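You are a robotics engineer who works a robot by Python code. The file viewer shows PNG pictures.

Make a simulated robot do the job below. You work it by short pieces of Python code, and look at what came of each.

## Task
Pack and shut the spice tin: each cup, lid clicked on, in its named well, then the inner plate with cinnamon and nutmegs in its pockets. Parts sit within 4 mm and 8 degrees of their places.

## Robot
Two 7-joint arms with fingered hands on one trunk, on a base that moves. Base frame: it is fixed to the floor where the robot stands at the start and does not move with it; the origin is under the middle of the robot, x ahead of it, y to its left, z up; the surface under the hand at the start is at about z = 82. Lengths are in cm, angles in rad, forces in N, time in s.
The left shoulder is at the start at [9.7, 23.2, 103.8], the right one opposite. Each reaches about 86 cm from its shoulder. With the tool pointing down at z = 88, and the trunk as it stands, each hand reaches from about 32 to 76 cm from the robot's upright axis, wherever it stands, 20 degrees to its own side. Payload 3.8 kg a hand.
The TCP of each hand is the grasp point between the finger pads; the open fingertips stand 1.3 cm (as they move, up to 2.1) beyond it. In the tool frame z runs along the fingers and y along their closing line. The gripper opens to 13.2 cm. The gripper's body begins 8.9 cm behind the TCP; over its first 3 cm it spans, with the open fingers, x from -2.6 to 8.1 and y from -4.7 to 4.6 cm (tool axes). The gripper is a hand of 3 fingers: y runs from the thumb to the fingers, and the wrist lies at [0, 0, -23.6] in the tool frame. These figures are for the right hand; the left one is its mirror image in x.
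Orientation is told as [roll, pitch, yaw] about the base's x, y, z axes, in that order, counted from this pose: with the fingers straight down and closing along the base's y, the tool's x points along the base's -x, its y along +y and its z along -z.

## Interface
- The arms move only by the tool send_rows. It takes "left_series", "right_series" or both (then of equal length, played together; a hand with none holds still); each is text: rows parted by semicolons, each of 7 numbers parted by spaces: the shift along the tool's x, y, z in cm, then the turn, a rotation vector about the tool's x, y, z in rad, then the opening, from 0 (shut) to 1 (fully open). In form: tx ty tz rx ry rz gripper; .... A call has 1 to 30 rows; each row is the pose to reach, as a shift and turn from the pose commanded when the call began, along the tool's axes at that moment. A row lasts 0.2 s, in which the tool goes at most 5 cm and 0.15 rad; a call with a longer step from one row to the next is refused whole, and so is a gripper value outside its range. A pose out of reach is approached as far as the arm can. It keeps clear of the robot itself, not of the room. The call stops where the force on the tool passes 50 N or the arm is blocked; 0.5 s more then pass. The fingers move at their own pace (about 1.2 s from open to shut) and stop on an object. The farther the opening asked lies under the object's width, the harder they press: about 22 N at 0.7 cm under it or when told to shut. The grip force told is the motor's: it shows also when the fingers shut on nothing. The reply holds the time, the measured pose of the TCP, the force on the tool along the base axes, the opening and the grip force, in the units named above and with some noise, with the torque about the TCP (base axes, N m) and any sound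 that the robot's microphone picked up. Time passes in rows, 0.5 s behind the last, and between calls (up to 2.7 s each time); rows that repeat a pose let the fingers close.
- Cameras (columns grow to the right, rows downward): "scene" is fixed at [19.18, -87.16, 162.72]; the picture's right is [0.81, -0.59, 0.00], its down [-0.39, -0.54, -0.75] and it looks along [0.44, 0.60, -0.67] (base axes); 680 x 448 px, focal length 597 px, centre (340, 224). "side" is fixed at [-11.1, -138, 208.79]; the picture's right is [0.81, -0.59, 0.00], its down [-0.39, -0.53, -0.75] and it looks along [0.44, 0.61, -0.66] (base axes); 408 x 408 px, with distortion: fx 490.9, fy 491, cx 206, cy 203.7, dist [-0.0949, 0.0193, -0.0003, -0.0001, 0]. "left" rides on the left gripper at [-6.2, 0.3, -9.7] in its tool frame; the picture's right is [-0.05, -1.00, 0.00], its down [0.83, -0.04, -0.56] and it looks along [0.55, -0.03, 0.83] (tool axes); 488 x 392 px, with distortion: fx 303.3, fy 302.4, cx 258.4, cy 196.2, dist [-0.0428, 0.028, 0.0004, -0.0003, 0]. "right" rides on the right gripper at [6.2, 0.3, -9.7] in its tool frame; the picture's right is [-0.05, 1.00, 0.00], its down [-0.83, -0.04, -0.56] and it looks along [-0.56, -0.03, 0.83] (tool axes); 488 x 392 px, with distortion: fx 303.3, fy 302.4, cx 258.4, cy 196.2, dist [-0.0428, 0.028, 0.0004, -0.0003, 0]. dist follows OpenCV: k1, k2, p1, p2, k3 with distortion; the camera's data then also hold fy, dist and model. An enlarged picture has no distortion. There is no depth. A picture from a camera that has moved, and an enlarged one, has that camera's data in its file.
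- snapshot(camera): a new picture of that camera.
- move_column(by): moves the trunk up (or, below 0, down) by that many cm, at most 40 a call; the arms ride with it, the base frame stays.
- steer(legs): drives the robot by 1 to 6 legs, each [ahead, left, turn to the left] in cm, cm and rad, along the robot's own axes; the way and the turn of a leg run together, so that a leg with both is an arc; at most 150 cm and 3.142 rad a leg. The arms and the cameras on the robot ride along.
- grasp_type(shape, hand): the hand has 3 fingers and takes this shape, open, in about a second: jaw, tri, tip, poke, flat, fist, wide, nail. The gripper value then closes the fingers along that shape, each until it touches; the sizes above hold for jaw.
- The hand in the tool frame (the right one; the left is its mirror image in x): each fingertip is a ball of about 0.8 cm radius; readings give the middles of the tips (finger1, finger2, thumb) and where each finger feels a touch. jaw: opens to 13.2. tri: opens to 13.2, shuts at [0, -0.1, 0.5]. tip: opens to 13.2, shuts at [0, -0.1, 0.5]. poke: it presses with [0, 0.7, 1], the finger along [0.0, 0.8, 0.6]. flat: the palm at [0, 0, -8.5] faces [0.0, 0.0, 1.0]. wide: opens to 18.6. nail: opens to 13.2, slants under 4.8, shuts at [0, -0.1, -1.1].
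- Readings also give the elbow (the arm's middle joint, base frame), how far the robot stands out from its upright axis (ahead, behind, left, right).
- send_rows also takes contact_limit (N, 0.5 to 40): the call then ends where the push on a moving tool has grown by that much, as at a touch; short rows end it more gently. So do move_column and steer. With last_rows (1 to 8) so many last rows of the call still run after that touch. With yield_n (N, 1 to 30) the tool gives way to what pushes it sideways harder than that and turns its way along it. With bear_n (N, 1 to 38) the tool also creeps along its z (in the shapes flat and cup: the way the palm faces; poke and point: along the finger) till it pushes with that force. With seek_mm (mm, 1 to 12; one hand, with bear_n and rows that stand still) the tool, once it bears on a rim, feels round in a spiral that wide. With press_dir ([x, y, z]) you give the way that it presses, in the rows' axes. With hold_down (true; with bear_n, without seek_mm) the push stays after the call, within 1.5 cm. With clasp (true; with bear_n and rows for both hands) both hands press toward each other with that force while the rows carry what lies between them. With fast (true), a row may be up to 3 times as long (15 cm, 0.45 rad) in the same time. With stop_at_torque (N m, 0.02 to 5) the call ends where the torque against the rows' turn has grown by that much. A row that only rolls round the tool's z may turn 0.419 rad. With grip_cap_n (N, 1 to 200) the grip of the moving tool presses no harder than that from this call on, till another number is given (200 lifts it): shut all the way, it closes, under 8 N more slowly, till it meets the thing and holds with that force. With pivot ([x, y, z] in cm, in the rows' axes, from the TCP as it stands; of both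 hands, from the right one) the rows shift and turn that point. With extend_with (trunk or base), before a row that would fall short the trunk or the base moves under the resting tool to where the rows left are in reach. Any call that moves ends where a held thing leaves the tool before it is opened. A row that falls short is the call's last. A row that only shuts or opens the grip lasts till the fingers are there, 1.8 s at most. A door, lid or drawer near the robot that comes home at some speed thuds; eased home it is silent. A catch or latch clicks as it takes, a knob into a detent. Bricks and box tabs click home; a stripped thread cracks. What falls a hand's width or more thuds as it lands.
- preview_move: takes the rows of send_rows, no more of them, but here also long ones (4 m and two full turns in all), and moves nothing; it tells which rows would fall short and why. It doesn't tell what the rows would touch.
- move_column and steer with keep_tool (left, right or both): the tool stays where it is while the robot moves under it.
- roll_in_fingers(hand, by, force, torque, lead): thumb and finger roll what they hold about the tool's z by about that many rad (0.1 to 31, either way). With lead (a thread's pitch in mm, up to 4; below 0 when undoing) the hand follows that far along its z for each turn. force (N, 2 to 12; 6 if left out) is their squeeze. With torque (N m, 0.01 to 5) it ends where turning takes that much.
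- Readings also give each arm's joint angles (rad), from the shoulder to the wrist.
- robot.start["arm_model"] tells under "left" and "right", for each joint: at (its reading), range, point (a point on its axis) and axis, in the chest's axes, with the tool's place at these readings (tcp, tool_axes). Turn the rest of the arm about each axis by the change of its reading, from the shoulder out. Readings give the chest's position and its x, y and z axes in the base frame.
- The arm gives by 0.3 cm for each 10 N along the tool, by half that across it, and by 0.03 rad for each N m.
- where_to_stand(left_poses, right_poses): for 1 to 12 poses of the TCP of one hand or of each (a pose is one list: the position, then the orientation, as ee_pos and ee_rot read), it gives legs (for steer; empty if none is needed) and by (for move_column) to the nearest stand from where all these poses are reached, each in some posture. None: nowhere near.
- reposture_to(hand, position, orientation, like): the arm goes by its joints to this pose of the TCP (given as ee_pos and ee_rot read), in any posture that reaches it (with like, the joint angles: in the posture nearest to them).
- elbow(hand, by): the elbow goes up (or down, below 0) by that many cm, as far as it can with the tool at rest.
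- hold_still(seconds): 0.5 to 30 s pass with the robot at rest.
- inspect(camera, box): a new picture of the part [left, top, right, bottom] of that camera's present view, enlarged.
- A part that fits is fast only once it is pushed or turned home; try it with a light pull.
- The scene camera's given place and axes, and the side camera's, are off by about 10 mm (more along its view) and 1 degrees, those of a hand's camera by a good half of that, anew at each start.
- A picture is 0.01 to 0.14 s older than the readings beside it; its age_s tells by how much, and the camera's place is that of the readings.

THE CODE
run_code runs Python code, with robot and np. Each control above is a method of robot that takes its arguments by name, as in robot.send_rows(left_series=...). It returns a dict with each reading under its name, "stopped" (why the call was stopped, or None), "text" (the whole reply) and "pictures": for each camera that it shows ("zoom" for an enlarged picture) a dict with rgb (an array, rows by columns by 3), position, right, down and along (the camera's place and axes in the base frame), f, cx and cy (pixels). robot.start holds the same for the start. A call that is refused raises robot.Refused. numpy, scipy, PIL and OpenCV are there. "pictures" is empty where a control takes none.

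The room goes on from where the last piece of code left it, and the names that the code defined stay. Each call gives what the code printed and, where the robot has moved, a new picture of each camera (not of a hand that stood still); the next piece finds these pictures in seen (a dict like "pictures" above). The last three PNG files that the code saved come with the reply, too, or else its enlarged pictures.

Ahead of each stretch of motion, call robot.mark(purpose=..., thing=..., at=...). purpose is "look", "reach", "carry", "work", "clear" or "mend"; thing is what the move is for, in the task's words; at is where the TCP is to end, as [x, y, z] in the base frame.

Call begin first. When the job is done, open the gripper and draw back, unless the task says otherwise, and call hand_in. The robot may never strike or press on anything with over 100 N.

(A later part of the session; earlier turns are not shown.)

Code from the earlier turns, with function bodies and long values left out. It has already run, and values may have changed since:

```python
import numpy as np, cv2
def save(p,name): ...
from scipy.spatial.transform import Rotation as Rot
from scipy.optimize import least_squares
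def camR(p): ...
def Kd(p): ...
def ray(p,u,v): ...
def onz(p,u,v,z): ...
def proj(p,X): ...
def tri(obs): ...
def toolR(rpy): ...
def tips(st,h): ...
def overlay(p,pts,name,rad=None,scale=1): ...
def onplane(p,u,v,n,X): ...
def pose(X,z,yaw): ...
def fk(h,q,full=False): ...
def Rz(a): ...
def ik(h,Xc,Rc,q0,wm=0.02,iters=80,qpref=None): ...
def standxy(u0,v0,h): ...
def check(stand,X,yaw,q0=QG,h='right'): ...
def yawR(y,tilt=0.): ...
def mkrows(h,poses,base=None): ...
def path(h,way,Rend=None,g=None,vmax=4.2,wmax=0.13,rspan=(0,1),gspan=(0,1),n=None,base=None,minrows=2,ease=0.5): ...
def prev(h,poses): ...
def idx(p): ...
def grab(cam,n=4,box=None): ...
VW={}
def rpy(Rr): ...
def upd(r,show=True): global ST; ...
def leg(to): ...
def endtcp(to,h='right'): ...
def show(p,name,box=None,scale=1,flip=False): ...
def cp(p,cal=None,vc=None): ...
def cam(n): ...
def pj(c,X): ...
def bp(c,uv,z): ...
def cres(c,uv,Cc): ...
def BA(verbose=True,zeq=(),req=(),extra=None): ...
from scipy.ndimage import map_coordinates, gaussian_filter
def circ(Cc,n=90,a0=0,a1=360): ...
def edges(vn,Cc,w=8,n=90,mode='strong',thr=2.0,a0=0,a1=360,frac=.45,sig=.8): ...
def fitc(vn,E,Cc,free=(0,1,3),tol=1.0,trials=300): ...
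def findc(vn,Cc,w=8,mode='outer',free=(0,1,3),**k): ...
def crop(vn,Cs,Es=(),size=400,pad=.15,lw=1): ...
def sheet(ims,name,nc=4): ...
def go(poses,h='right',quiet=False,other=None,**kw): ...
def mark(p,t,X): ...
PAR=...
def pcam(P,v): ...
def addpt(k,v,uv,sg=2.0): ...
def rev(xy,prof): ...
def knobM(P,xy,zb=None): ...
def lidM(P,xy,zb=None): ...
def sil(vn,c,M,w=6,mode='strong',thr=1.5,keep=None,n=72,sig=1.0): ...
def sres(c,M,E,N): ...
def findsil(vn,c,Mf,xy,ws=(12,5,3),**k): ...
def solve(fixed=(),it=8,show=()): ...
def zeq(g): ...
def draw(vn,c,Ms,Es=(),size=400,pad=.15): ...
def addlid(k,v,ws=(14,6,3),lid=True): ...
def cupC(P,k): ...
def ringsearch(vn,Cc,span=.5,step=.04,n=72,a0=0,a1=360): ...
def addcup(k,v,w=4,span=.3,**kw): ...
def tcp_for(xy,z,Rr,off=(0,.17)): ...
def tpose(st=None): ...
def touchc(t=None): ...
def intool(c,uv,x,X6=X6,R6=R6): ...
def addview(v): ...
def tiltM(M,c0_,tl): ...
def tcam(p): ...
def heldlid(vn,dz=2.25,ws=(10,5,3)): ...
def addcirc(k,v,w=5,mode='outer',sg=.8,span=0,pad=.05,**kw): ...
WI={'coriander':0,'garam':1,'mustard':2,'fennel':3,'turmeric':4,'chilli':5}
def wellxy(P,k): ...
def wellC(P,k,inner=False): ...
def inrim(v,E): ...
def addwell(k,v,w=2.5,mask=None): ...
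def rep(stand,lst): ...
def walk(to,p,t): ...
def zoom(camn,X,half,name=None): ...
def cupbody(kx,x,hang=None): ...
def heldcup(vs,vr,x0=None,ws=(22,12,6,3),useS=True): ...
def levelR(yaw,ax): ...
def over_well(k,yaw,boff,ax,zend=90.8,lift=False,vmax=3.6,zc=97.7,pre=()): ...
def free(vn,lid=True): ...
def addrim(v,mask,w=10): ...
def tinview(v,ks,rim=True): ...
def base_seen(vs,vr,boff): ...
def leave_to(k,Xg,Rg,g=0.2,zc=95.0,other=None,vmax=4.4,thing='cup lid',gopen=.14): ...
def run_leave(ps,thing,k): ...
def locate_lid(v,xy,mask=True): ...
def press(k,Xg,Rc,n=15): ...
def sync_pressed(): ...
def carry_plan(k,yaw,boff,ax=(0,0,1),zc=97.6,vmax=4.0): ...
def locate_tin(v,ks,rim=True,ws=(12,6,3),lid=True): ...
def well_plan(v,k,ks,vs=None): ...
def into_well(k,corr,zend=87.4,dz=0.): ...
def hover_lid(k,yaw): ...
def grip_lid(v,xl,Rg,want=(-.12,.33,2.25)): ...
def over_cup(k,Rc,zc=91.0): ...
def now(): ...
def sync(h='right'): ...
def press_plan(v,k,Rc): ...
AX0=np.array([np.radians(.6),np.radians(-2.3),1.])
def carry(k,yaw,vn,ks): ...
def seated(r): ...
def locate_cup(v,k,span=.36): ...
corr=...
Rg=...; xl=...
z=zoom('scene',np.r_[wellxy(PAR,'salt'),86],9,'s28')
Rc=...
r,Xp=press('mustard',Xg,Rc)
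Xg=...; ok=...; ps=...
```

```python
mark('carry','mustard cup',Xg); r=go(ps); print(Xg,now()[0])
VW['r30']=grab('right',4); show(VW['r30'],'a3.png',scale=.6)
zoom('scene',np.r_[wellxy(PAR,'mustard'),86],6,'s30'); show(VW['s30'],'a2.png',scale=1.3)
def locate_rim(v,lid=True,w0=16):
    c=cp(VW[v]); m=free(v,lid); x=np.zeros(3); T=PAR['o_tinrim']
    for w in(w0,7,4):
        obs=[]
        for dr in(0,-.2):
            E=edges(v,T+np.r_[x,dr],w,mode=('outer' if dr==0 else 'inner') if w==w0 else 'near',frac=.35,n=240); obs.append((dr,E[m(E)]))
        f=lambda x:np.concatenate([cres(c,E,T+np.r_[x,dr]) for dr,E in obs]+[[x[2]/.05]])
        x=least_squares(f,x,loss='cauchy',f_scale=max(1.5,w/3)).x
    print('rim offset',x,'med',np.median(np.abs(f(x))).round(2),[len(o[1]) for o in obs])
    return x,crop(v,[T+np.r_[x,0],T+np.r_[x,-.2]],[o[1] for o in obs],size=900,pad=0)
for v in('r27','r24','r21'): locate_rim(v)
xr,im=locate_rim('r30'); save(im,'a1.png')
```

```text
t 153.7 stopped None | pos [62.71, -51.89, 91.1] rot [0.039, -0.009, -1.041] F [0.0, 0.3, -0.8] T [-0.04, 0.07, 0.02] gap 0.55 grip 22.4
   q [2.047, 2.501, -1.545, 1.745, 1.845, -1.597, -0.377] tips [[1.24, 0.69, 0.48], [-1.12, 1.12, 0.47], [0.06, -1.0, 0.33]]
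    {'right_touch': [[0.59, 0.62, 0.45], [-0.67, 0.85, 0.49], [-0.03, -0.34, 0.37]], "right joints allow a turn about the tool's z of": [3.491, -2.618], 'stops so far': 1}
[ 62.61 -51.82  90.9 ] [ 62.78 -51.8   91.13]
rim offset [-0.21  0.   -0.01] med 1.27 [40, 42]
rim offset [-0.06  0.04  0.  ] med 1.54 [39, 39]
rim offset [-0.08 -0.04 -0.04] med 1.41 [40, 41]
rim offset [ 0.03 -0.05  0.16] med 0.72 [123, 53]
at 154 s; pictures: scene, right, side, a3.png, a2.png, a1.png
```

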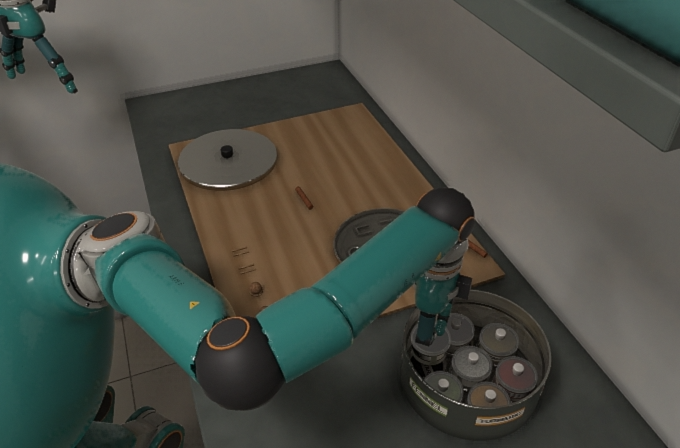

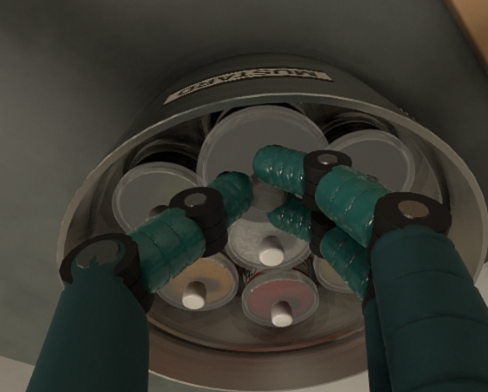

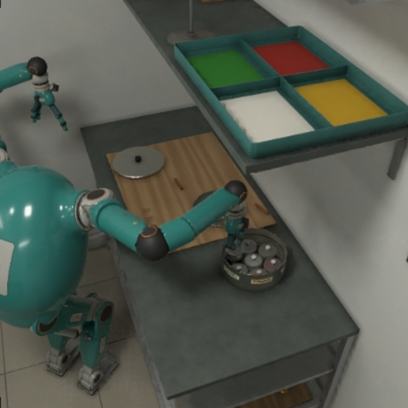

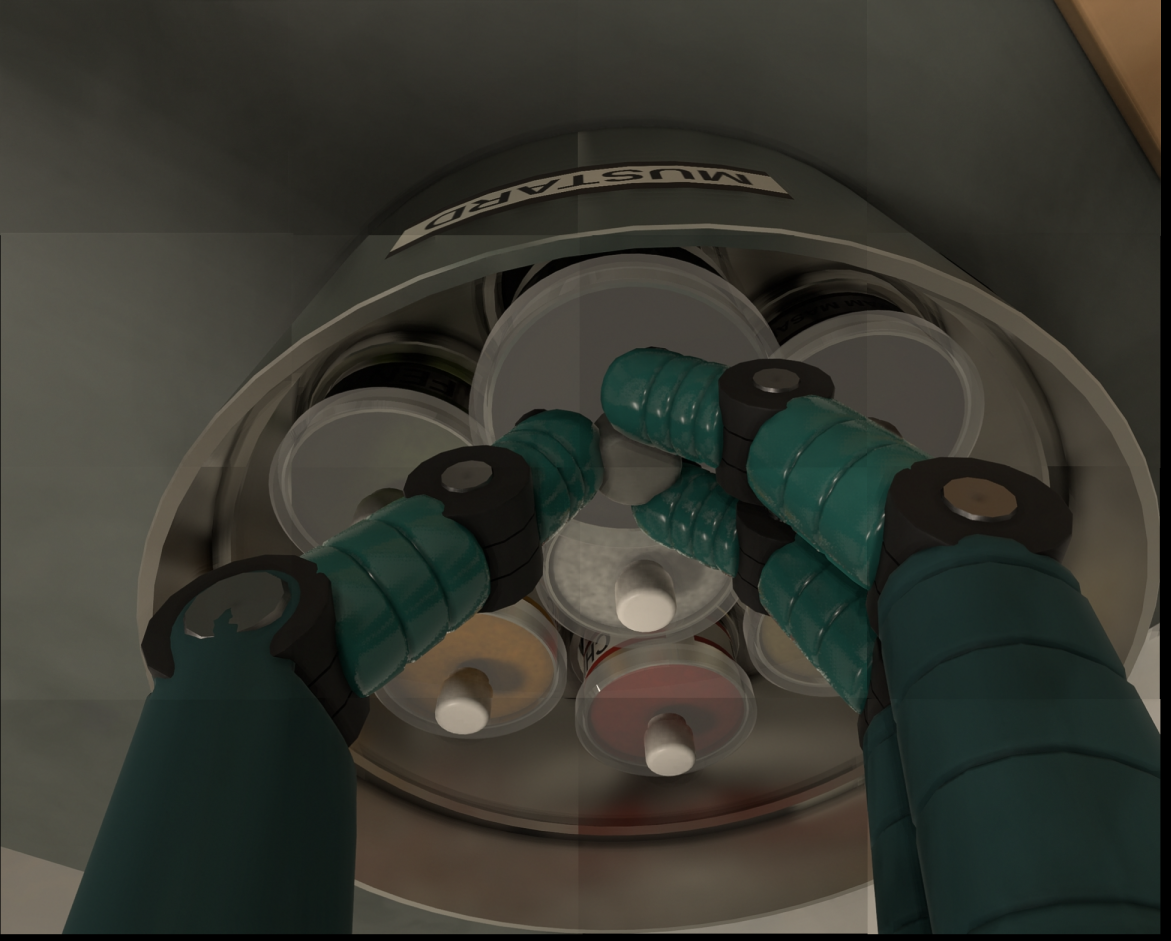

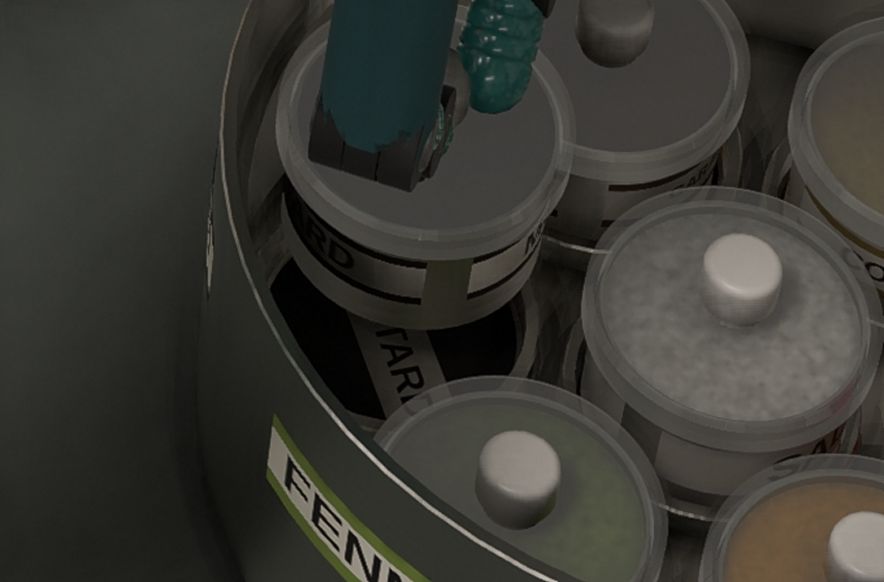

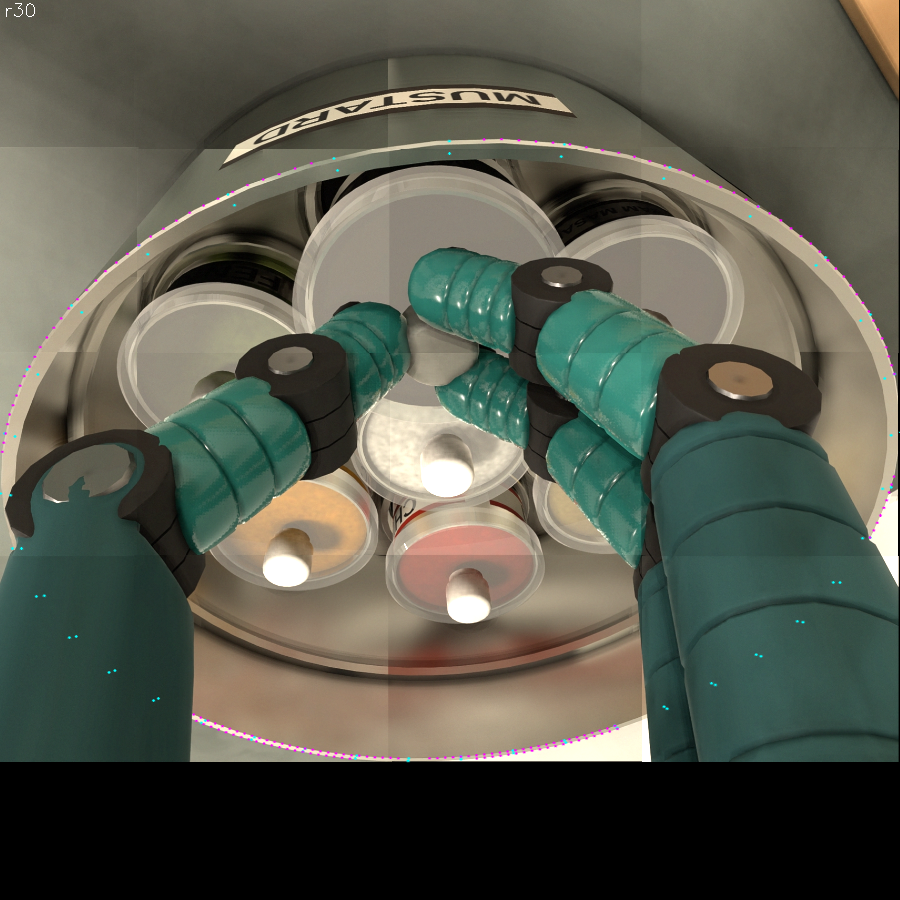

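```python
X,Rt=tcam(VW['r30']); off,x,im0=heldlid('r30',dz=2.17)
B=X+Rt@np.array([-.08,.23,5.15])-xr; cs=cam('s30'); rr=PAR['cup'][0]; Mf=lambda xy:rev(xy,[(rr-.12,B[2]),(rr-.035,B[2]+.035),(rr,B[2]+.12),(rr,B[2]+2.5)])
xy,E,N=findsil('s30',cs,Mf,B[:2],(10,5,3),keep=lambda Xm,p:Xm[2]<B[2]+.5,thr=1.); print('hand',B,'scene',xy,'well',wellxy(PAR,'mustard')); sheet([cv2.resize(im0,(600,600)),draw('s30',cs,[Mf(xy)],[E],size=600)],'a1.png',2)
corr=wellxy(PAR,'mustard')-(B[:2]+xy)/2; print(corr)
if np.linalg.norm(B[:2]-xy)<.16:
    r=into_well('mustard',corr); seated(r)
    z=zoom('scene',np.r_[wellxy(PAR,'mustard'),86],6); show(z,'a2.png',scale=1.3)
```

```text
touch centre [ 63.26 -51.61] fit [ 63.29 -51.61] tilt deg [ 1.37 -1.18] dz 0.02 skirt centre [ 63.32 -51.57  89.  ] in tool [-0.09  0.39  2.17]
hand [ 63.27 -51.55  85.86] scene [ 63.28 -51.51] well [ 62.99 -51.64]
[-0.29 -0.11]
t 156.3 stopped stopped in row 9 (right hand): the force on the tool changed by as much as was asked; the commanded pose now lies on the row's line, as far along as the tool got | pos [62.38, -52.0, 87.7] rot [0.039, -0.009, -1.041] F [0.3, 0.8, 0.4] T [-0.01, -0.01, 0.0] gap 0.55 grip 22.3
   q [2.049, 2.515, -1.634, 1.778, 1.829, -1.508, -0.379] tips [[1.24, 0.69, 0.48], [-1.12, 1.12, 0.47], [0.0, -0.95, 0.31]]
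    {'right_touch': [[0.55, 0.61, 0.33], [-0.68, 0.86, 0.52], [-0.02, -0.47, 0.53]], "right joints allow a turn about the tool's z of": [3.491, -2.618], 'stops so far': 1, 'stopped in row 9 (right hand)': "the force on the tool changed by as much as was asked; the commanded pose now lies on the row's line, as far along as the tool got"}
[ 62.48 -51.89  87.73]
seated True 87.73
at 156 s; pictures: scene, right, side, a1.png, a2.png
```

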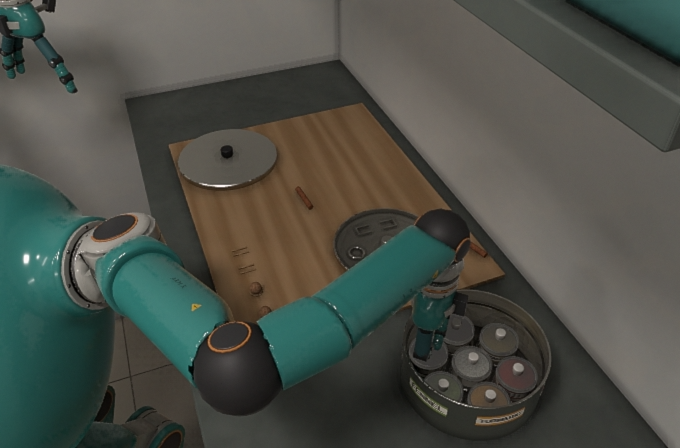

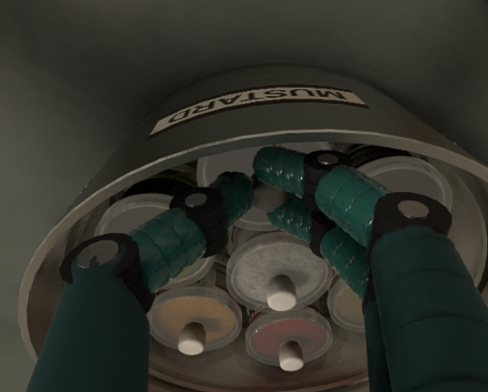

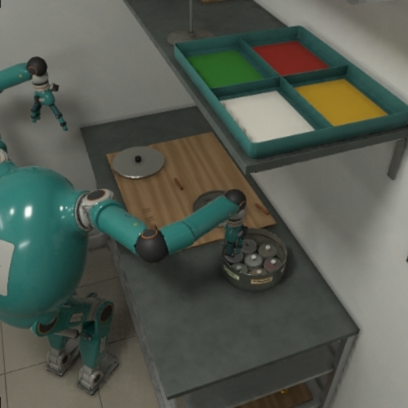

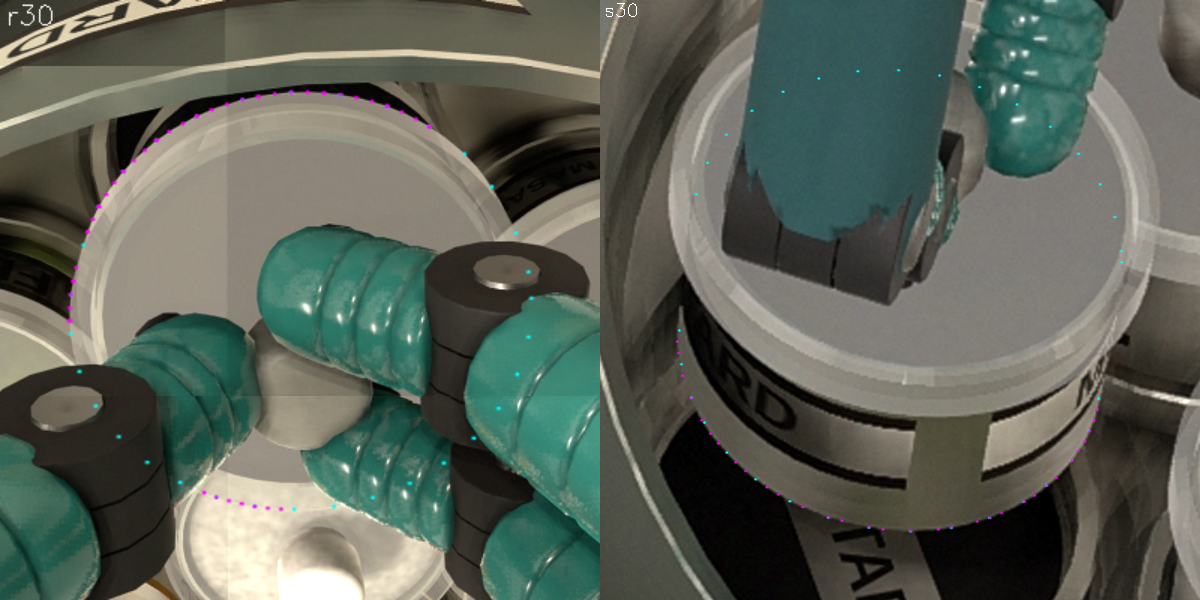

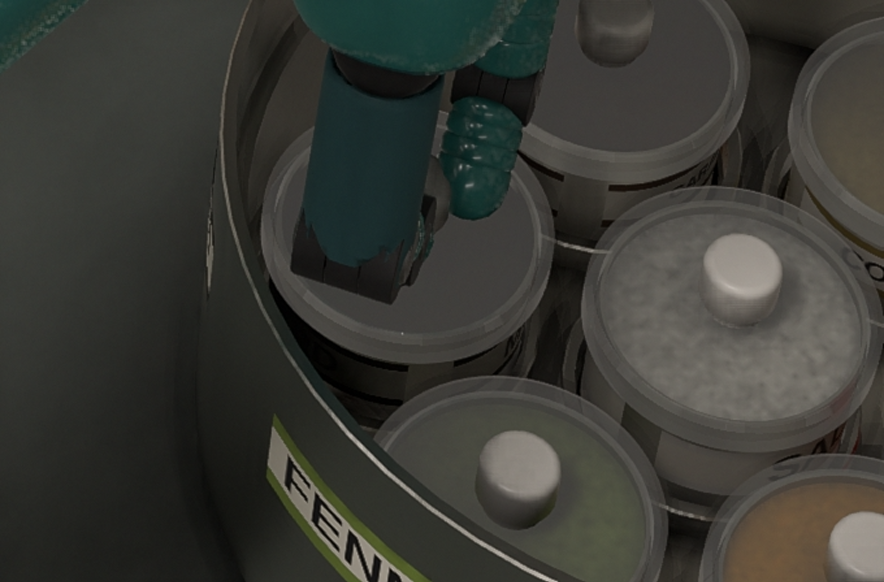

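```python
pp={'s0':[(655,622),(720,517),(865,473),(1010,515),(1086,625),(1030,722),(870,772),(740,735)],'r0':[(1094,1085),(1170,977),(1330,927),(1460,965),(1504,1055),(1440,1157),(1280,1209),(1150,1175)],'r1':[(1457,430),(1520,190),(1665,10),(1500,550),(1600,585),(1730,550),(1925,395)]}
s=least_squares(lambda x:np.concatenate([cres(cam(v),np.array(u,float),x) for v,u in pp.items()]),[75,-27.6,84.3,10.2],loss='soft_l1'); print(s.x,s.fun.round(1))
PAR['o_prim']=s.x.copy()
ims=[addcirc('prim',v,n=150,w=6) for v in pp]
solve(show=('o_','zb','p_ring'),it=3); sheet(ims,'a1.png',3)
show(VW['r9'],'a2.png',[150,0,1400,600]); show(VW['s1'],'a3.png',[880,420,1400,800],scale=2.5)
```

```text
[ 75.26 -27.6   84.11  10.27] [-0.7 -5.8  0.7 -0.4  0.7 -4.6  0.8 -1.4 -0.2 -4.5  0.   1.1 -0.4 -0.6 -1.4 -3.6 -2.   7.1  1.4  0.2  1.8  3.   1. ]
prim s0 [ 75.25 -27.52  84.11  10.29] 149
prim r0 [ 75.3  -27.6   84.11  10.29] 149
prim r1 [ 75.28 -27.58  84.11  10.31] 80
cost 377.0 bad {'pv_r3': 1.9}
cal_right [ 0.02 -0.15 -0.46] [-0.23 -0.39 -0.15] sd [0.03 0.04 0.04] [0.03 0.04 0.04]
cal_scene [ 0.34  0.73 -1.19] [ 0.01 -0.33 -0.84] sd [0.08 0.08 0.11] [0.03 0.04 0.03]
zb [83.165] [0.05]
p_ringN [69.167, -25.78, 83.812] [0.08 0.05 0.07]
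p_ringF [81.026, -29.528, 83.815] [0.07 0.05 0.07]
o_tinrim [66.851, -57.196, 90.861, 10.714] [0.04 0.03 0.06 0.01]
o_prim [75.153, -27.624, 84.238, 10.267] [0.04 0.03 0.06 0.01]
at 156 s; pictures: a1.png, a2.png, a3.png
```

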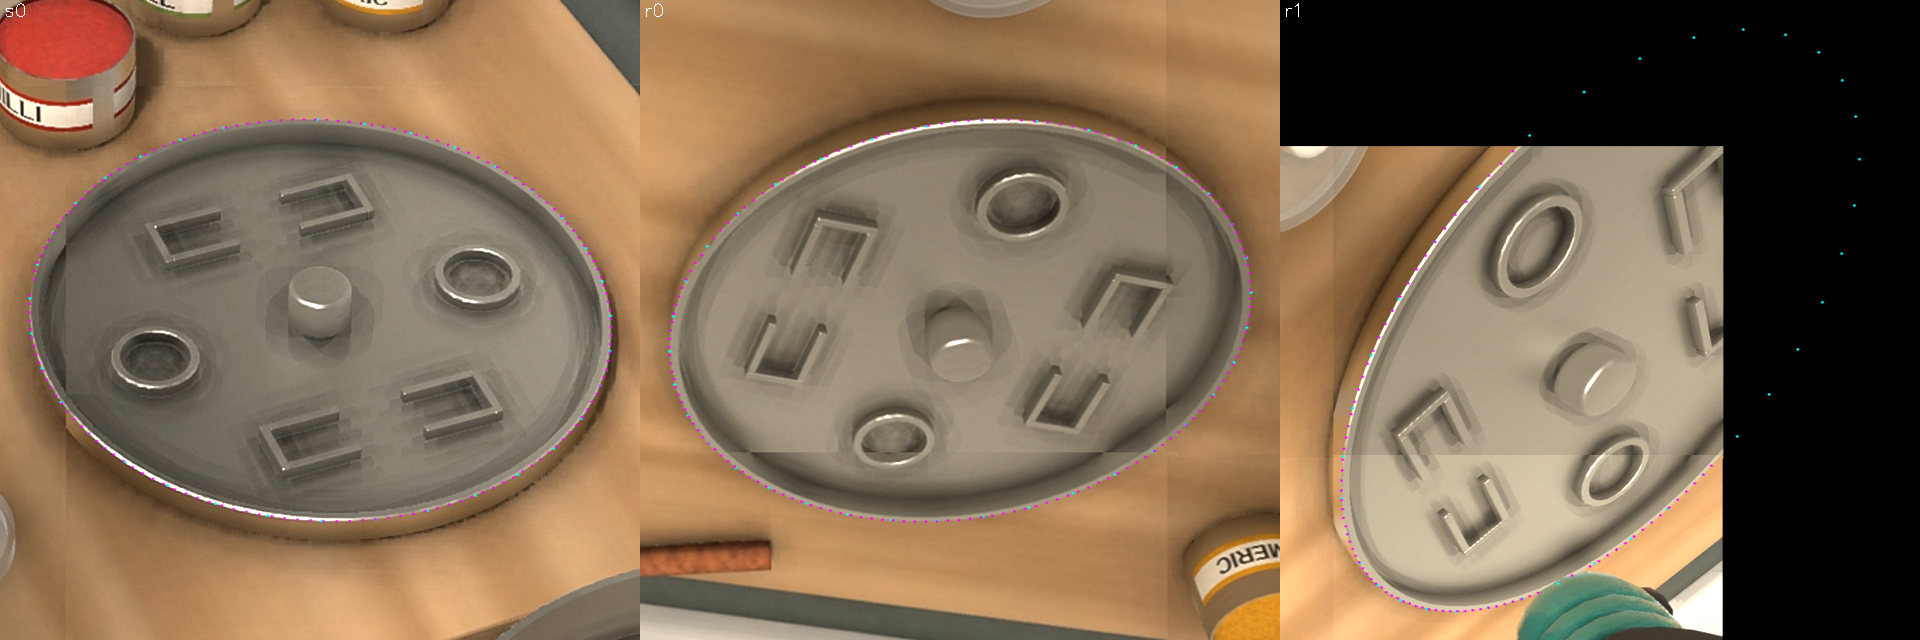

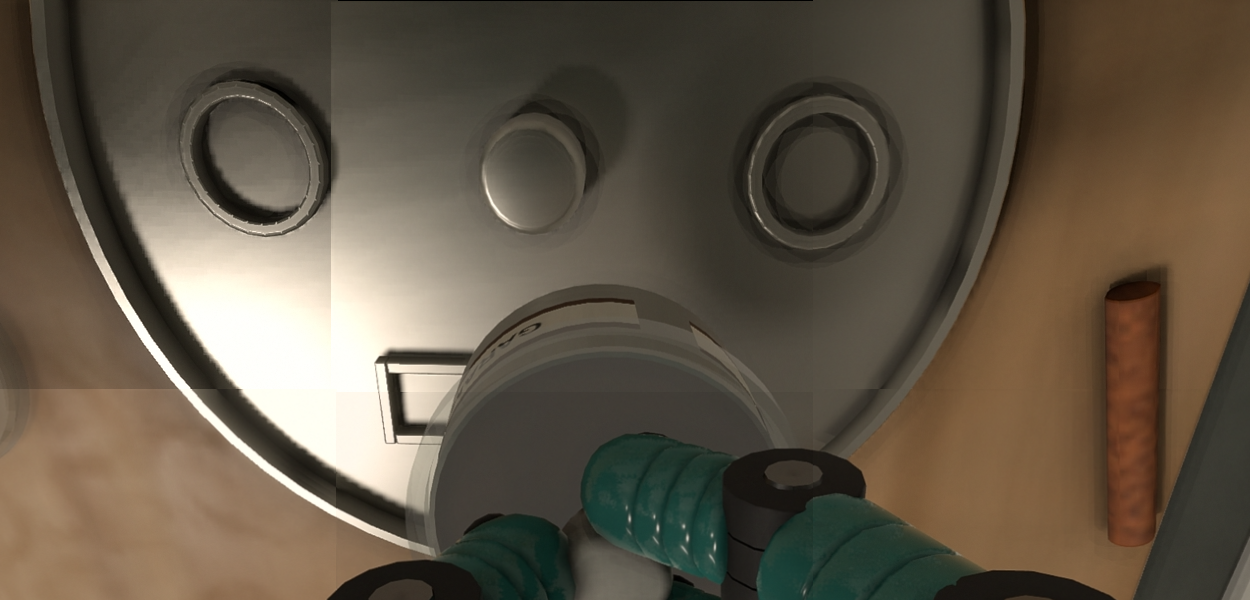

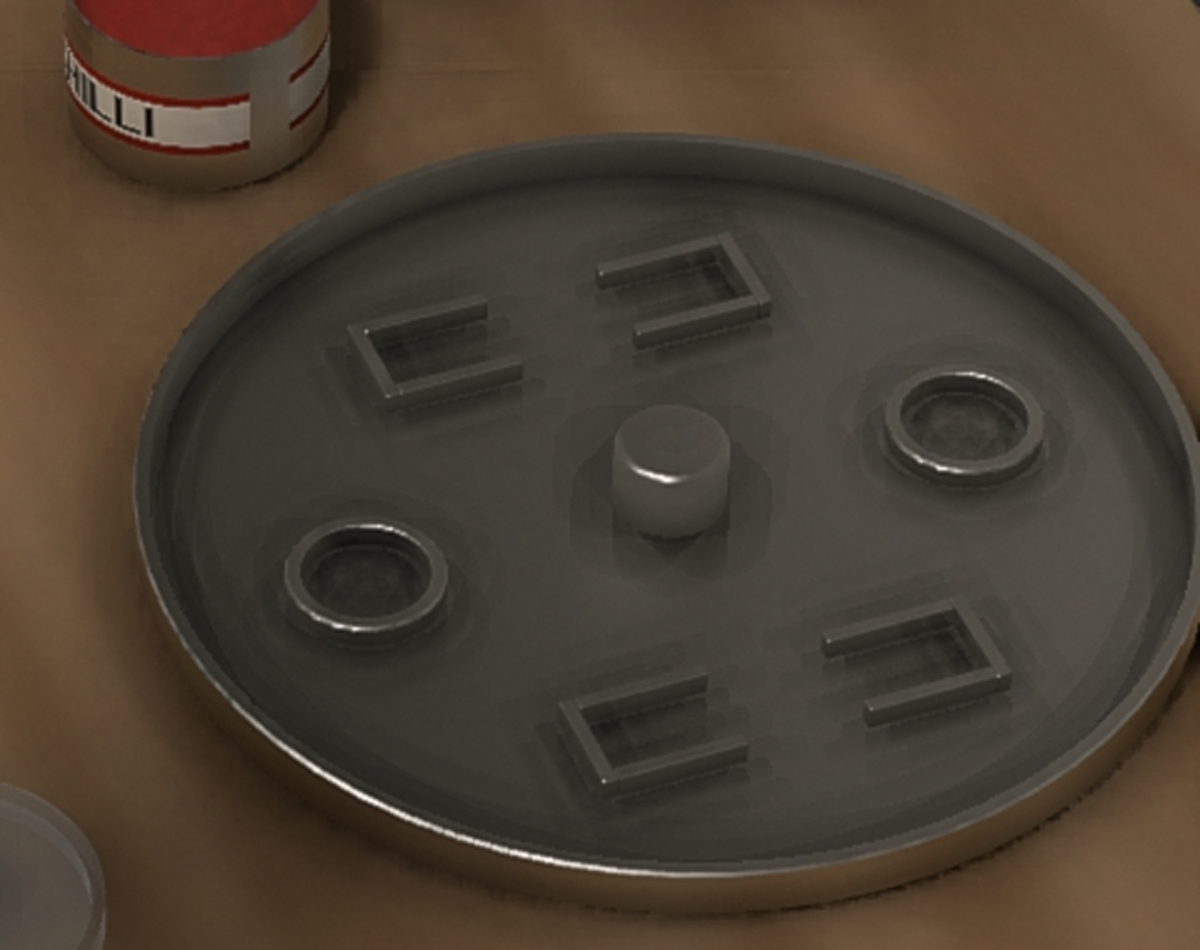

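```python
c=cam('s1'); tf=lambda u:np.array(u,float)/2.5+[880,420]; pc=PAR['o_prim'][:2]
def zaxis(c,uv,xy):
    zs=np.arange(82,95,.01); d=[np.linalg.norm(bp(c,[uv],z)[0,:2]-xy) for z in zs]; return zs[np.argmin(d)].round(2),round(min(d),2)
print('knob top',zaxis(c,tf((672,441)),pc),'dia',np.linalg.norm(np.diff(bp(c,tf([(613,460),(730,460)]),85),axis=0)), 'knob low centre',zaxis(c,tf((670,496)),pc))
PA=np.arctan2(*(PAR['p_ringF']-PAR['p_ringN'])[[1,0]]); print('plate angle',np.degrees(PA)); Rp=Rz(PA)[:2,:2]
loc=lambda X:(np.atleast_2d(X)[:,:2]-pc)@Rp
for nm,u in {'L outer':[(347,325),(386,397),(733,232),(771,303)],'L inner':[(368,333),(395,384),(720,246),(747,297)],'L gap':[(486,300),(521,362),(598,270),(635,330)],'R outer':[(557,701),(605,783),(961,597),(1009,677)],'R inner':[(580,710),(615,768),(948,613),(984,670)],'ring in':[(301,577),(432,577)],'ring out':[(284,577),(449,577)]}.items():
    print(nm,loc(bp(c,tf(u),83.81)).round(2).tolist())
c9=cam('r9'); A=bp(c9,[(150+1105,400),(150+1161,400),(150+1133,291),(150+1131,540)],83.75); print(A,np.linalg.norm(A[0]-A[1]),np.linalg.norm(A[2]-A[3]))
c=cam('s0'); print('st2',bp(c,[(1153,585),(1262,659)],83.75),'st1',bp(c,[(509,395),(562,469)],83.75))
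print('nut dia',np.linalg.norm(np.diff(bp(cam('r0'),[(1310,577),(1372,577)],84.23),axis=0)),PAR['p_nut1'],PAR['p_nut2'])
z=zoom('scene',[64.6,15.5,85],12,'sO'); show(z,'a1.png',scale=2); z=zoom('scene',[64.6,15.5,86],3,'sOk'); show(z,'a2.png',scale=1.5)
```

```text
knob top (np.float64(85.25), np.float64(0.01)) dia 2.219401978684765 knob low centre (np.float64(83.81), np.float64(0.04))
plate angle -17.536550004262402
L outer [[-4.06, 6.66], [-4.08, 4.44], [4.21, 6.62], [4.07, 4.4]]
L inner [[-3.76, 6.3], [-3.79, 4.73], [3.8, 6.32], [3.69, 4.73]]
L gap [[-1.21, 6.41], [-1.23, 4.48], [1.22, 6.48], [1.23, 4.58]]
R outer [[-4.06, -4.35], [-4.02, -6.58], [4.1, -4.41], [4.05, -6.63]]
R inner [[-3.75, -4.71], [-3.71, -6.3], [3.69, -4.72], [3.69, -6.31]]
ring in [[-7.37, 0.32], [-5.05, -0.53]]
ring out [[-7.68, 0.43], [-4.75, -0.64]]
[[ 87.29 -36.87  83.75]
 [ 88.65 -37.26  83.75]
 [ 87.89 -34.2   83.75]
 [ 88.05 -41.38  83.75]] 1.424415193220438 7.181298161317737
st2 [[ 87.72 -34.24  83.75]
 [ 88.11 -40.96  83.75]] st1 [[71.22 -2.83 83.75]
 [69.95 -9.57 83.75]]
nut dia 2.333920325373231 [ 47.65 -28.08  84.21] [ 49.24 -22.28  84.21]
at 156 s; pictures: a1.png, a2.png
```

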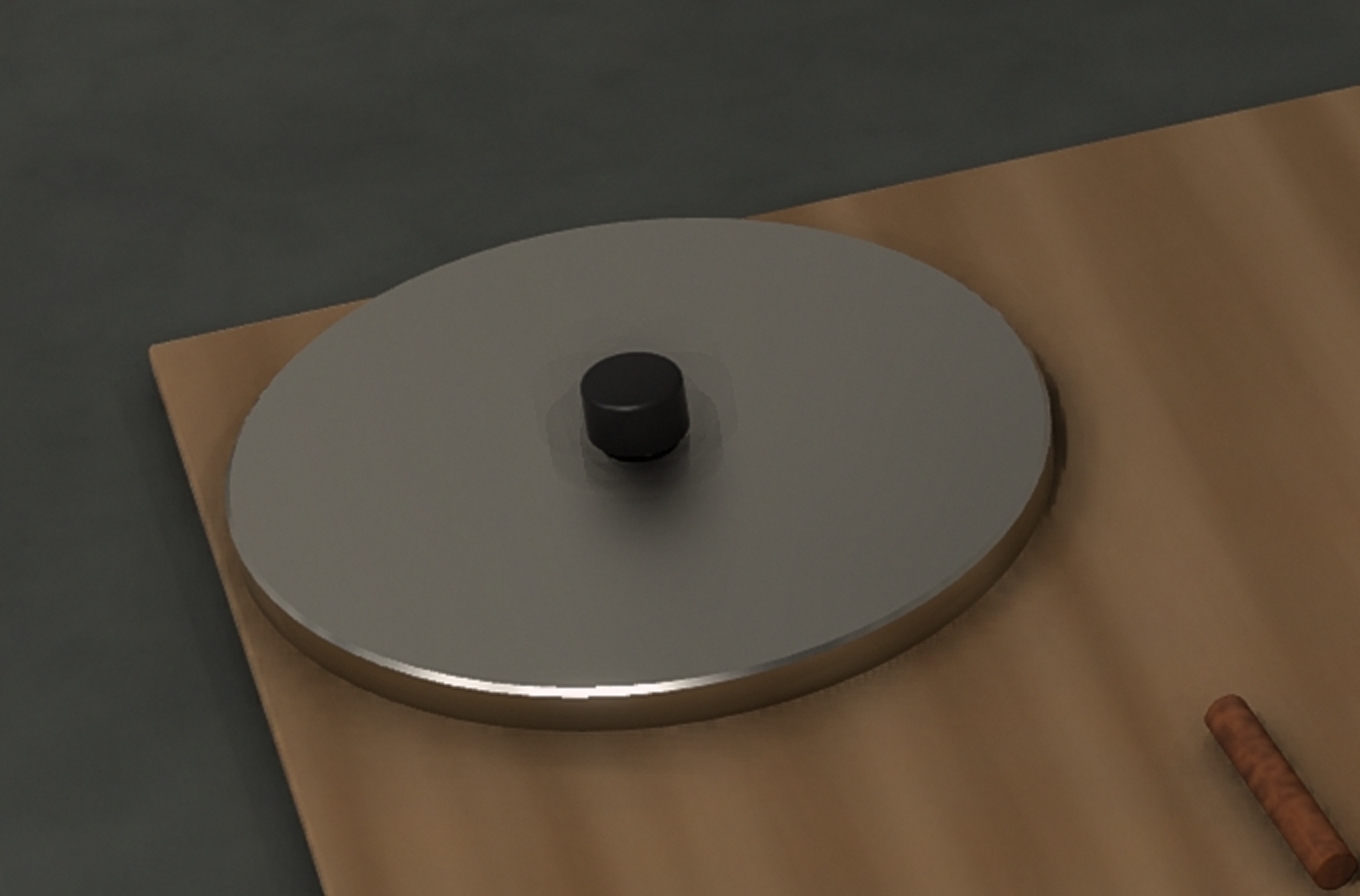

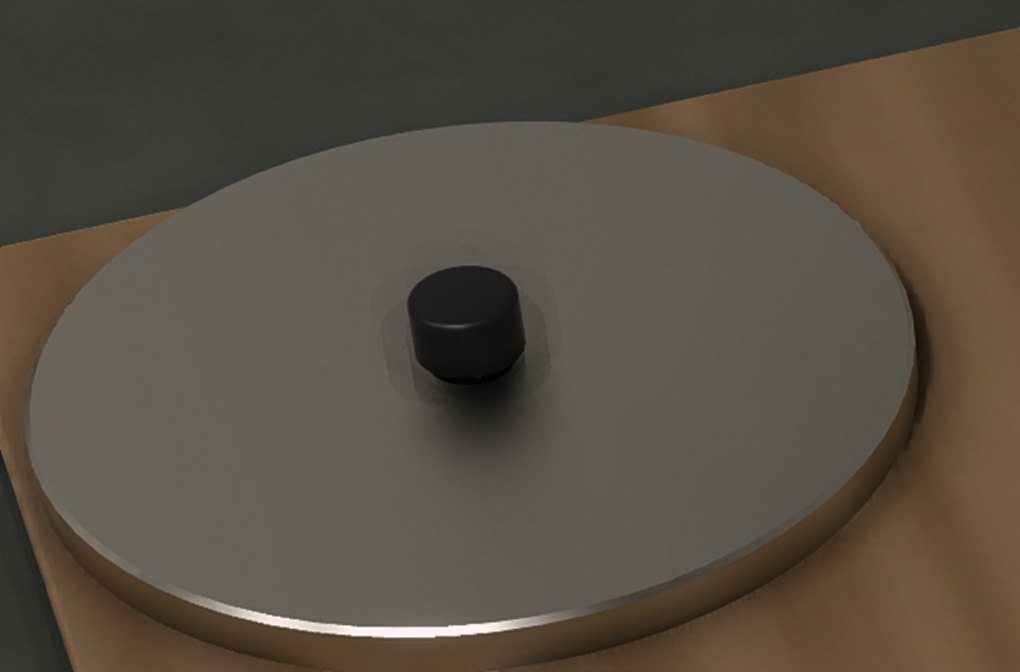

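```python
Rg=yawR(-45); Xg=tcp_for(pc,88.6,Rg,(-.05,.15))
ps=leave_to('mustard',Xg,Rg,g=.26)
r=run_leave(ps,'inner plate','mustard'); print(Xg,now()[0])
VW['r31']=grab('right',4); show(VW['r31'],'a1.png',scale=.75)
z=zoom('scene',np.r_[wellxy(PAR,'salt'),86],10.5,'s31'); show(z,'a2.png',scale=1.5)
```

```text
13 rows: every row is in reach
t 160.5 stopped None | pos [75.11, -27.77, 88.32] rot [-0.002, 0.001, -0.793] F [0.5, 0.2, -1.2] T [0.02, -0.02, -0.01] gap 3.33 grip 0.1
   q [1.936, 1.841, -1.347, 1.681, 1.826, -1.571, -0.031] tips [[1.21, 2.5, 0.45], [-1.23, 2.48, 0.54], [0.04, -2.5, 0.39]]
    {"right joints allow a turn about the tool's z of": [2.967, -2.967], 'stops so far': 1}
[ 75.01 -27.69  88.6 ] [ 75.22 -27.69  88.4 ]
at 160 s; pictures: scene, right, side, a1.png, a2.png
```

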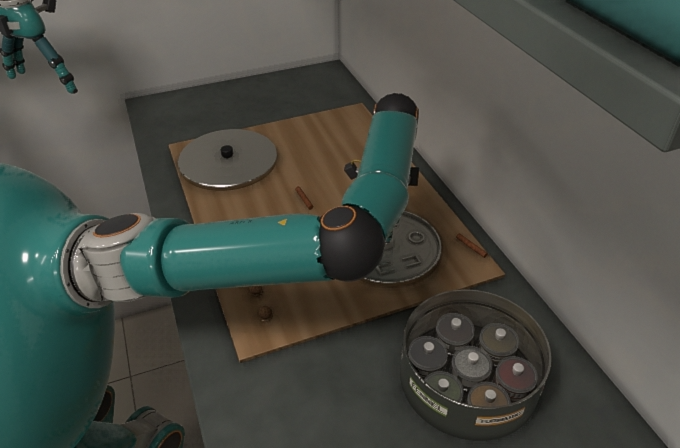

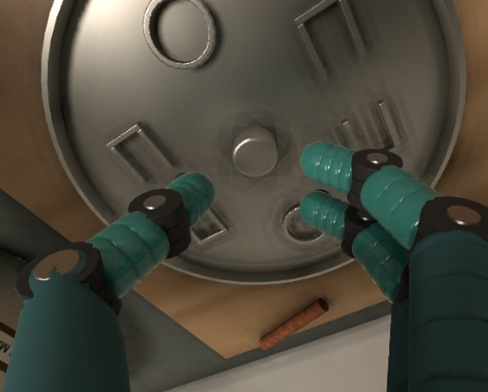

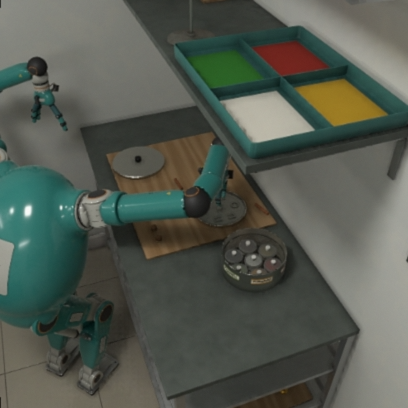

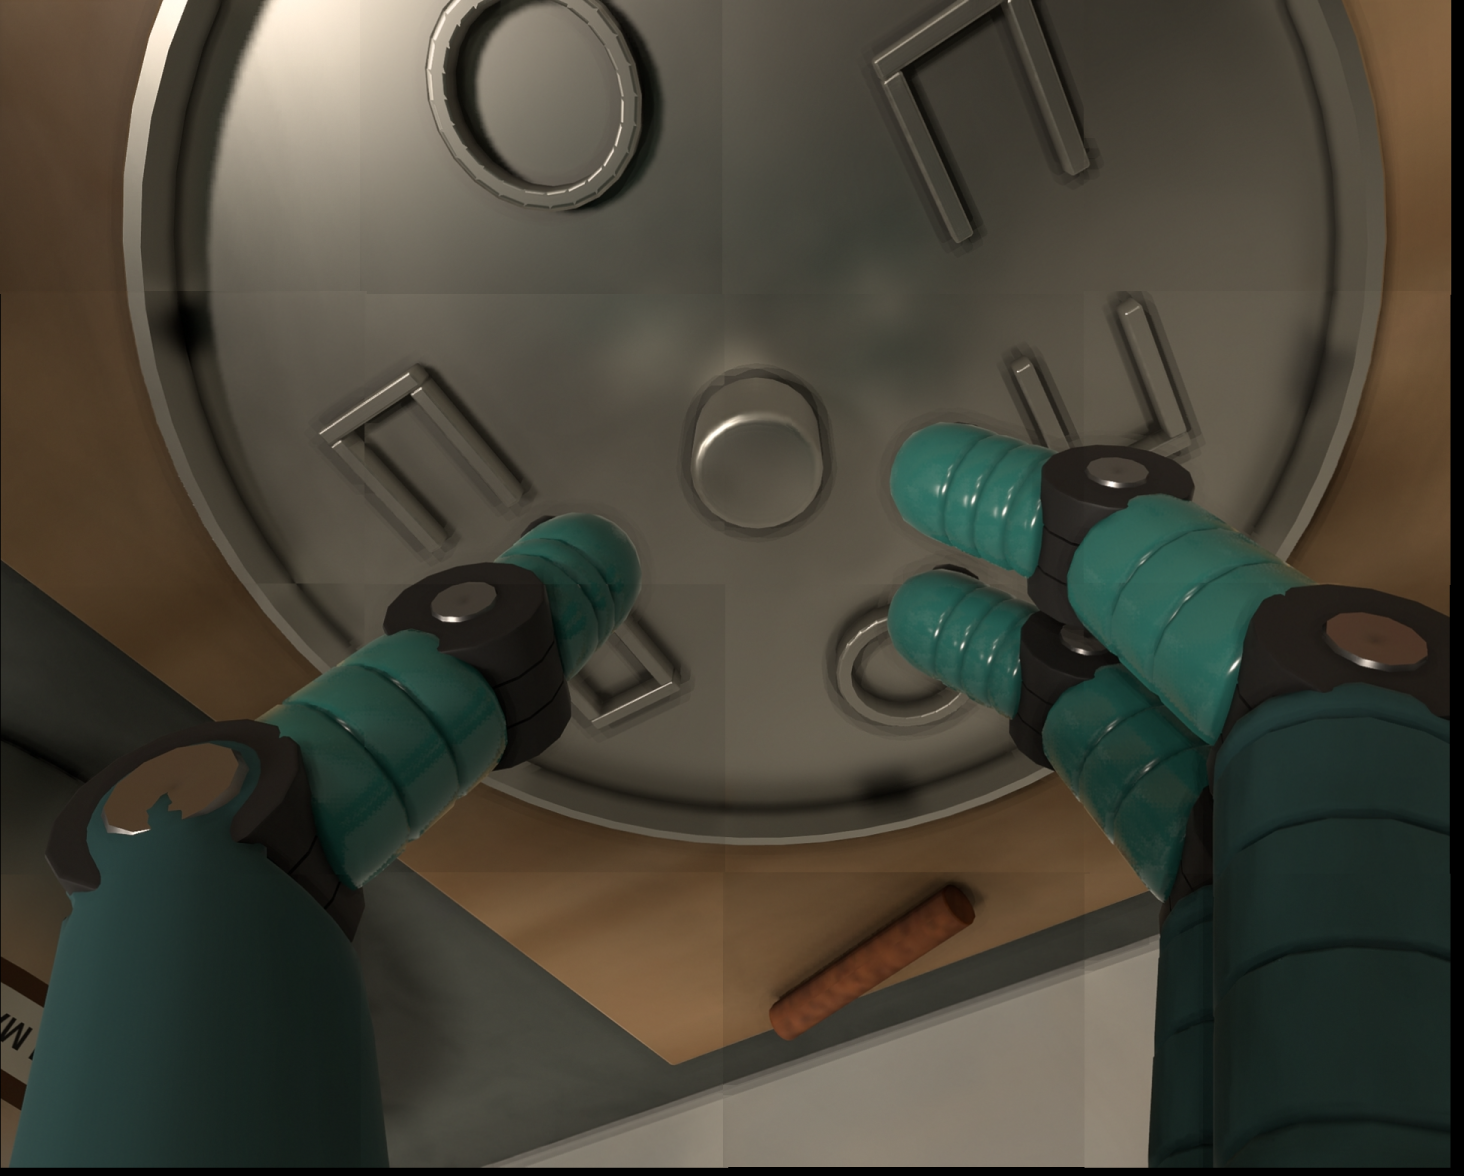

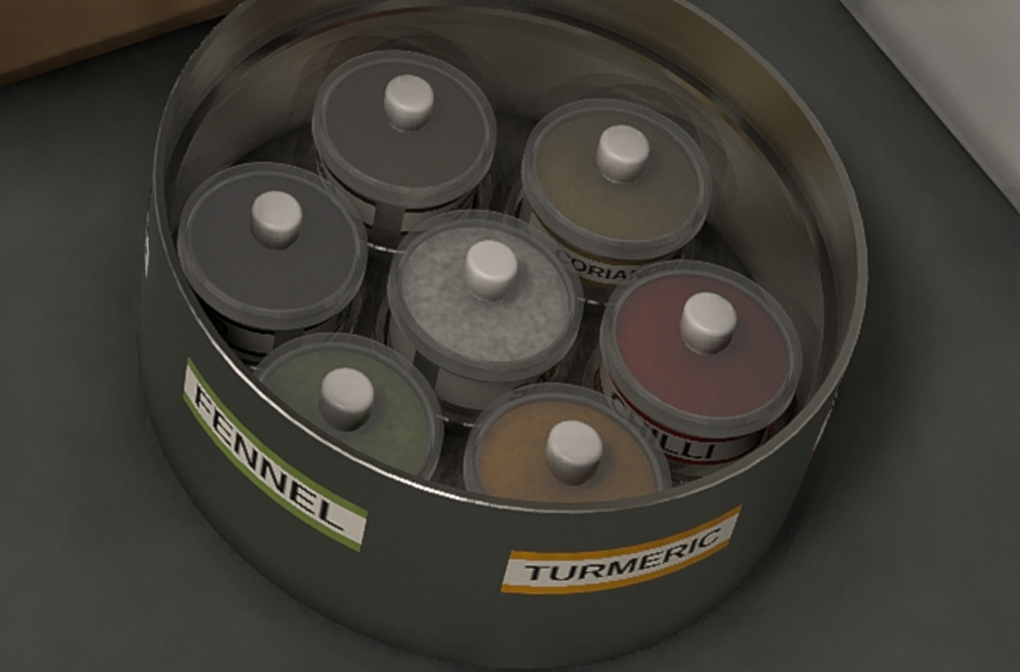

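```python
c=cam('s31'); res={}
for zk in(85.5,85.55,85.6,85.65):
    o={k:findsil('s31',c,lambda x:knobM(PAR,x,zk),wellxy(PAR,k),(8,4,3),mode='dark_out',keep=lambda X,p:X[2]>zk+PAR['knob'][1]-.5)[0]-wellxy(PAR,k) for k in ['salt']+list(WI)}
    print('knob top',round(zk+2.195,2),{k:v.round(2).tolist() for k,v in o.items()})
def tealfree(vn):
    p=VW[vn]; im=p['rgb'].astype(int); m=((im[...,1]-im[...,0]>12)&(im[...,2]-im[...,0]>8)).astype(np.uint8)
    m=cv2.morphologyEx(m,cv2.MORPH_OPEN,np.ones((5,5),np.uint8)); k=int(p['f']/1181*110)|1
    m=cv2.dilate(m,cv2.getStructuringElement(cv2.MORPH_ELLIPSE,(k,k)))
    return lambda E:m[np.clip(E[:,1].astype(int),0,m.shape[0]-1),np.clip(E[:,0].astype(int),0,m.shape[1]-1)]==0
def tcirc(x,r,n=240):
    M=circ(np.r_[0,0,0,r],n)@Rot.from_rotvec([x[3],x[4],0]).as_matrix().T; return M+x[:3]
def fit_ring(v,c,x0,rs,mask,ws=(16,7,4),prior=(1,1,.1,.0005,.0005),first='outer',keep=None):
    """circle(s) of radii rs about one centre with tilt; edges along image normals"""
    p=VW[v]; x=np.array(x0,float); x0=x.copy()
    if 'sm' not in p: p['sm']=gaussian_filter(p['rgb'].astype(np.float32),(.8,.8,0))
    im=p['sm']
    for it,w in enumerate(ws):
        obs=[]
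        for ri,r in enumerate(rs if it>0 else rs[:1]):
            M=tcirc(x,r); P=pj(c,M); T=np.roll(P,-1,0)-np.roll(P,1,0); T/=np.linalg.norm(T,axis=1)[:,None]; N=np.c_[T[:,1],-T[:,0]]; N*=np.sign(((pj(c,tcirc(x,r*1.01))-P)*N).sum(1))[:,None]
            ok=(P[:,0]>w+3)&(P[:,1]>w+3)&(P[:,0]<im.shape[1]-w-22)&(P[:,1]<im.shape[0]-w-16)&((M-c[0])@c[1][2]>1); ok[ok]=mask(P[ok])
            if keep is not None: ok&=keep(M)
            s=np.arange(-w,w+.01,.5); I=[];E=[]
            for i in np.where(ok)[0]:
                prof=sum(np.stack([map_coordinates(im[...,k],(P[i]+np.outer(s,N[i])+o*T[i]).T[::-1],order=1) for k in range(3)],1) for o in(-2,0,2))/3
                g=np.linalg.norm(np.gradient(prof,.5,axis=0),axis=1); pk=[j for j in range(1,len(g)-1) if g[j]>=g[j-1] and g[j]>g[j+1] and g[j]>1.5 and g[j]>.35*g.max()]
                if not pk: continue
                j=(pk[-1] if first=='outer' else max(pk,key=lambda j:g[j])) if it==0 else min(pk,key=lambda j:abs(s[j]))
                I.append(i); E.append(P[i]+(s[j]+.25*(g[j-1]-g[j+1])/(g[j-1]-2*g[j]+g[j+1]))*N[i])
            if I: obs.append((r,np.array(I),np.array(E),N[I]))
        f=lambda x:np.concatenate([((E-pj(c,tcirc(x,r)[I]))*N).sum(1) for r,I,E,N in obs]+[(x-x0)/np.array(prior)*2])
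        x=least_squares(f,x,loss='cauchy',f_scale=max(1.2,w/4),x_scale=[1,1,1,.1,.1]).x
    im2=cv2.convertScaleAbs(p['rgb'],alpha=1.6); sc=900/im2.shape[1]; im2=cv2.resize(im2,None,fx=sc,fy=sc,interpolation=cv2.INTER_AREA if sc<1 else cv2.INTER_CUBIC)
    for r,I,E,N in obs:
        for q in (pj(c,tcirc(x,r,120))+.5)*sc-.5:
            if np.abs(q).max()<5000: cv2.circle(im2,tuple(np.int32(q*16)),14,(0,255,255),-1,cv2.LINE_AA,4)
        for q in (E+.5)*sc-.5: cv2.circle(im2,tuple(np.int32(q*16)),12,(255,0,255),-1,cv2.LINE_AA,4)
    print('ring',x[:3],'tilt deg',np.degrees(x[3:]),'med',np.median(np.abs(f(x))).round(2),[len(o[1]) for o in obs]); return x,im2
RP=PAR['o_prim'][3]
xp,im=fit_ring('r31',cp(VW['r31']),np.r_[PAR['o_prim'][:3],0,0],[RP,RP-.2],tealfree('r31')); save(im,'a1.png'); X,Rt=tcam(VW['r31']); print('in tool',Rt.T@(xp[:3]-X))
```

```text
knob top 87.69 {'salt': [0.1, 0.02], 'coriander': [0.15, 0.01], 'garam': [-0.02, 0.19], 'mustard': [-0.06, -0.04], 'fennel': [-0.06, -0.04], 'turmeric': [0.15, 0.1], 'chilli': [0.15, 0.12]}
knob top 87.74 {'salt': [0.07, -0.01], 'coriander': [0.11, -0.01], 'garam': [-0.06, 0.16], 'mustard': [-0.09, -0.07], 'fennel': [-0.09, -0.06], 'turmeric': [0.12, 0.09], 'chilli': [0.11, 0.1]}
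knob top 87.79 {'salt': [0.04, -0.03], 'coriander': [0.07, -0.03], 'garam': [-0.09, 0.14], 'mustard': [-0.12, -0.09], 'fennel': [-0.12, -0.08], 'turmeric': [0.09, 0.07], 'chilli': [0.08, 0.08]}
knob top 87.84 {'salt': [0.01, -0.05], 'coriander': [0.04, -0.05], 'garam': [-0.13, 0.11], 'mustard': [-0.15, -0.12], 'fennel': [-0.14, -0.1], 'turmeric': [0.06, 0.05], 'chilli': [0.04, 0.07]}
ring [ 75.24 -27.63  84.26] tilt deg [-0.  0.] med 0.9 [122, 71]
in tool [ 0.04 -0.06  4.21]
at 160 s; pictures: a1.png
```

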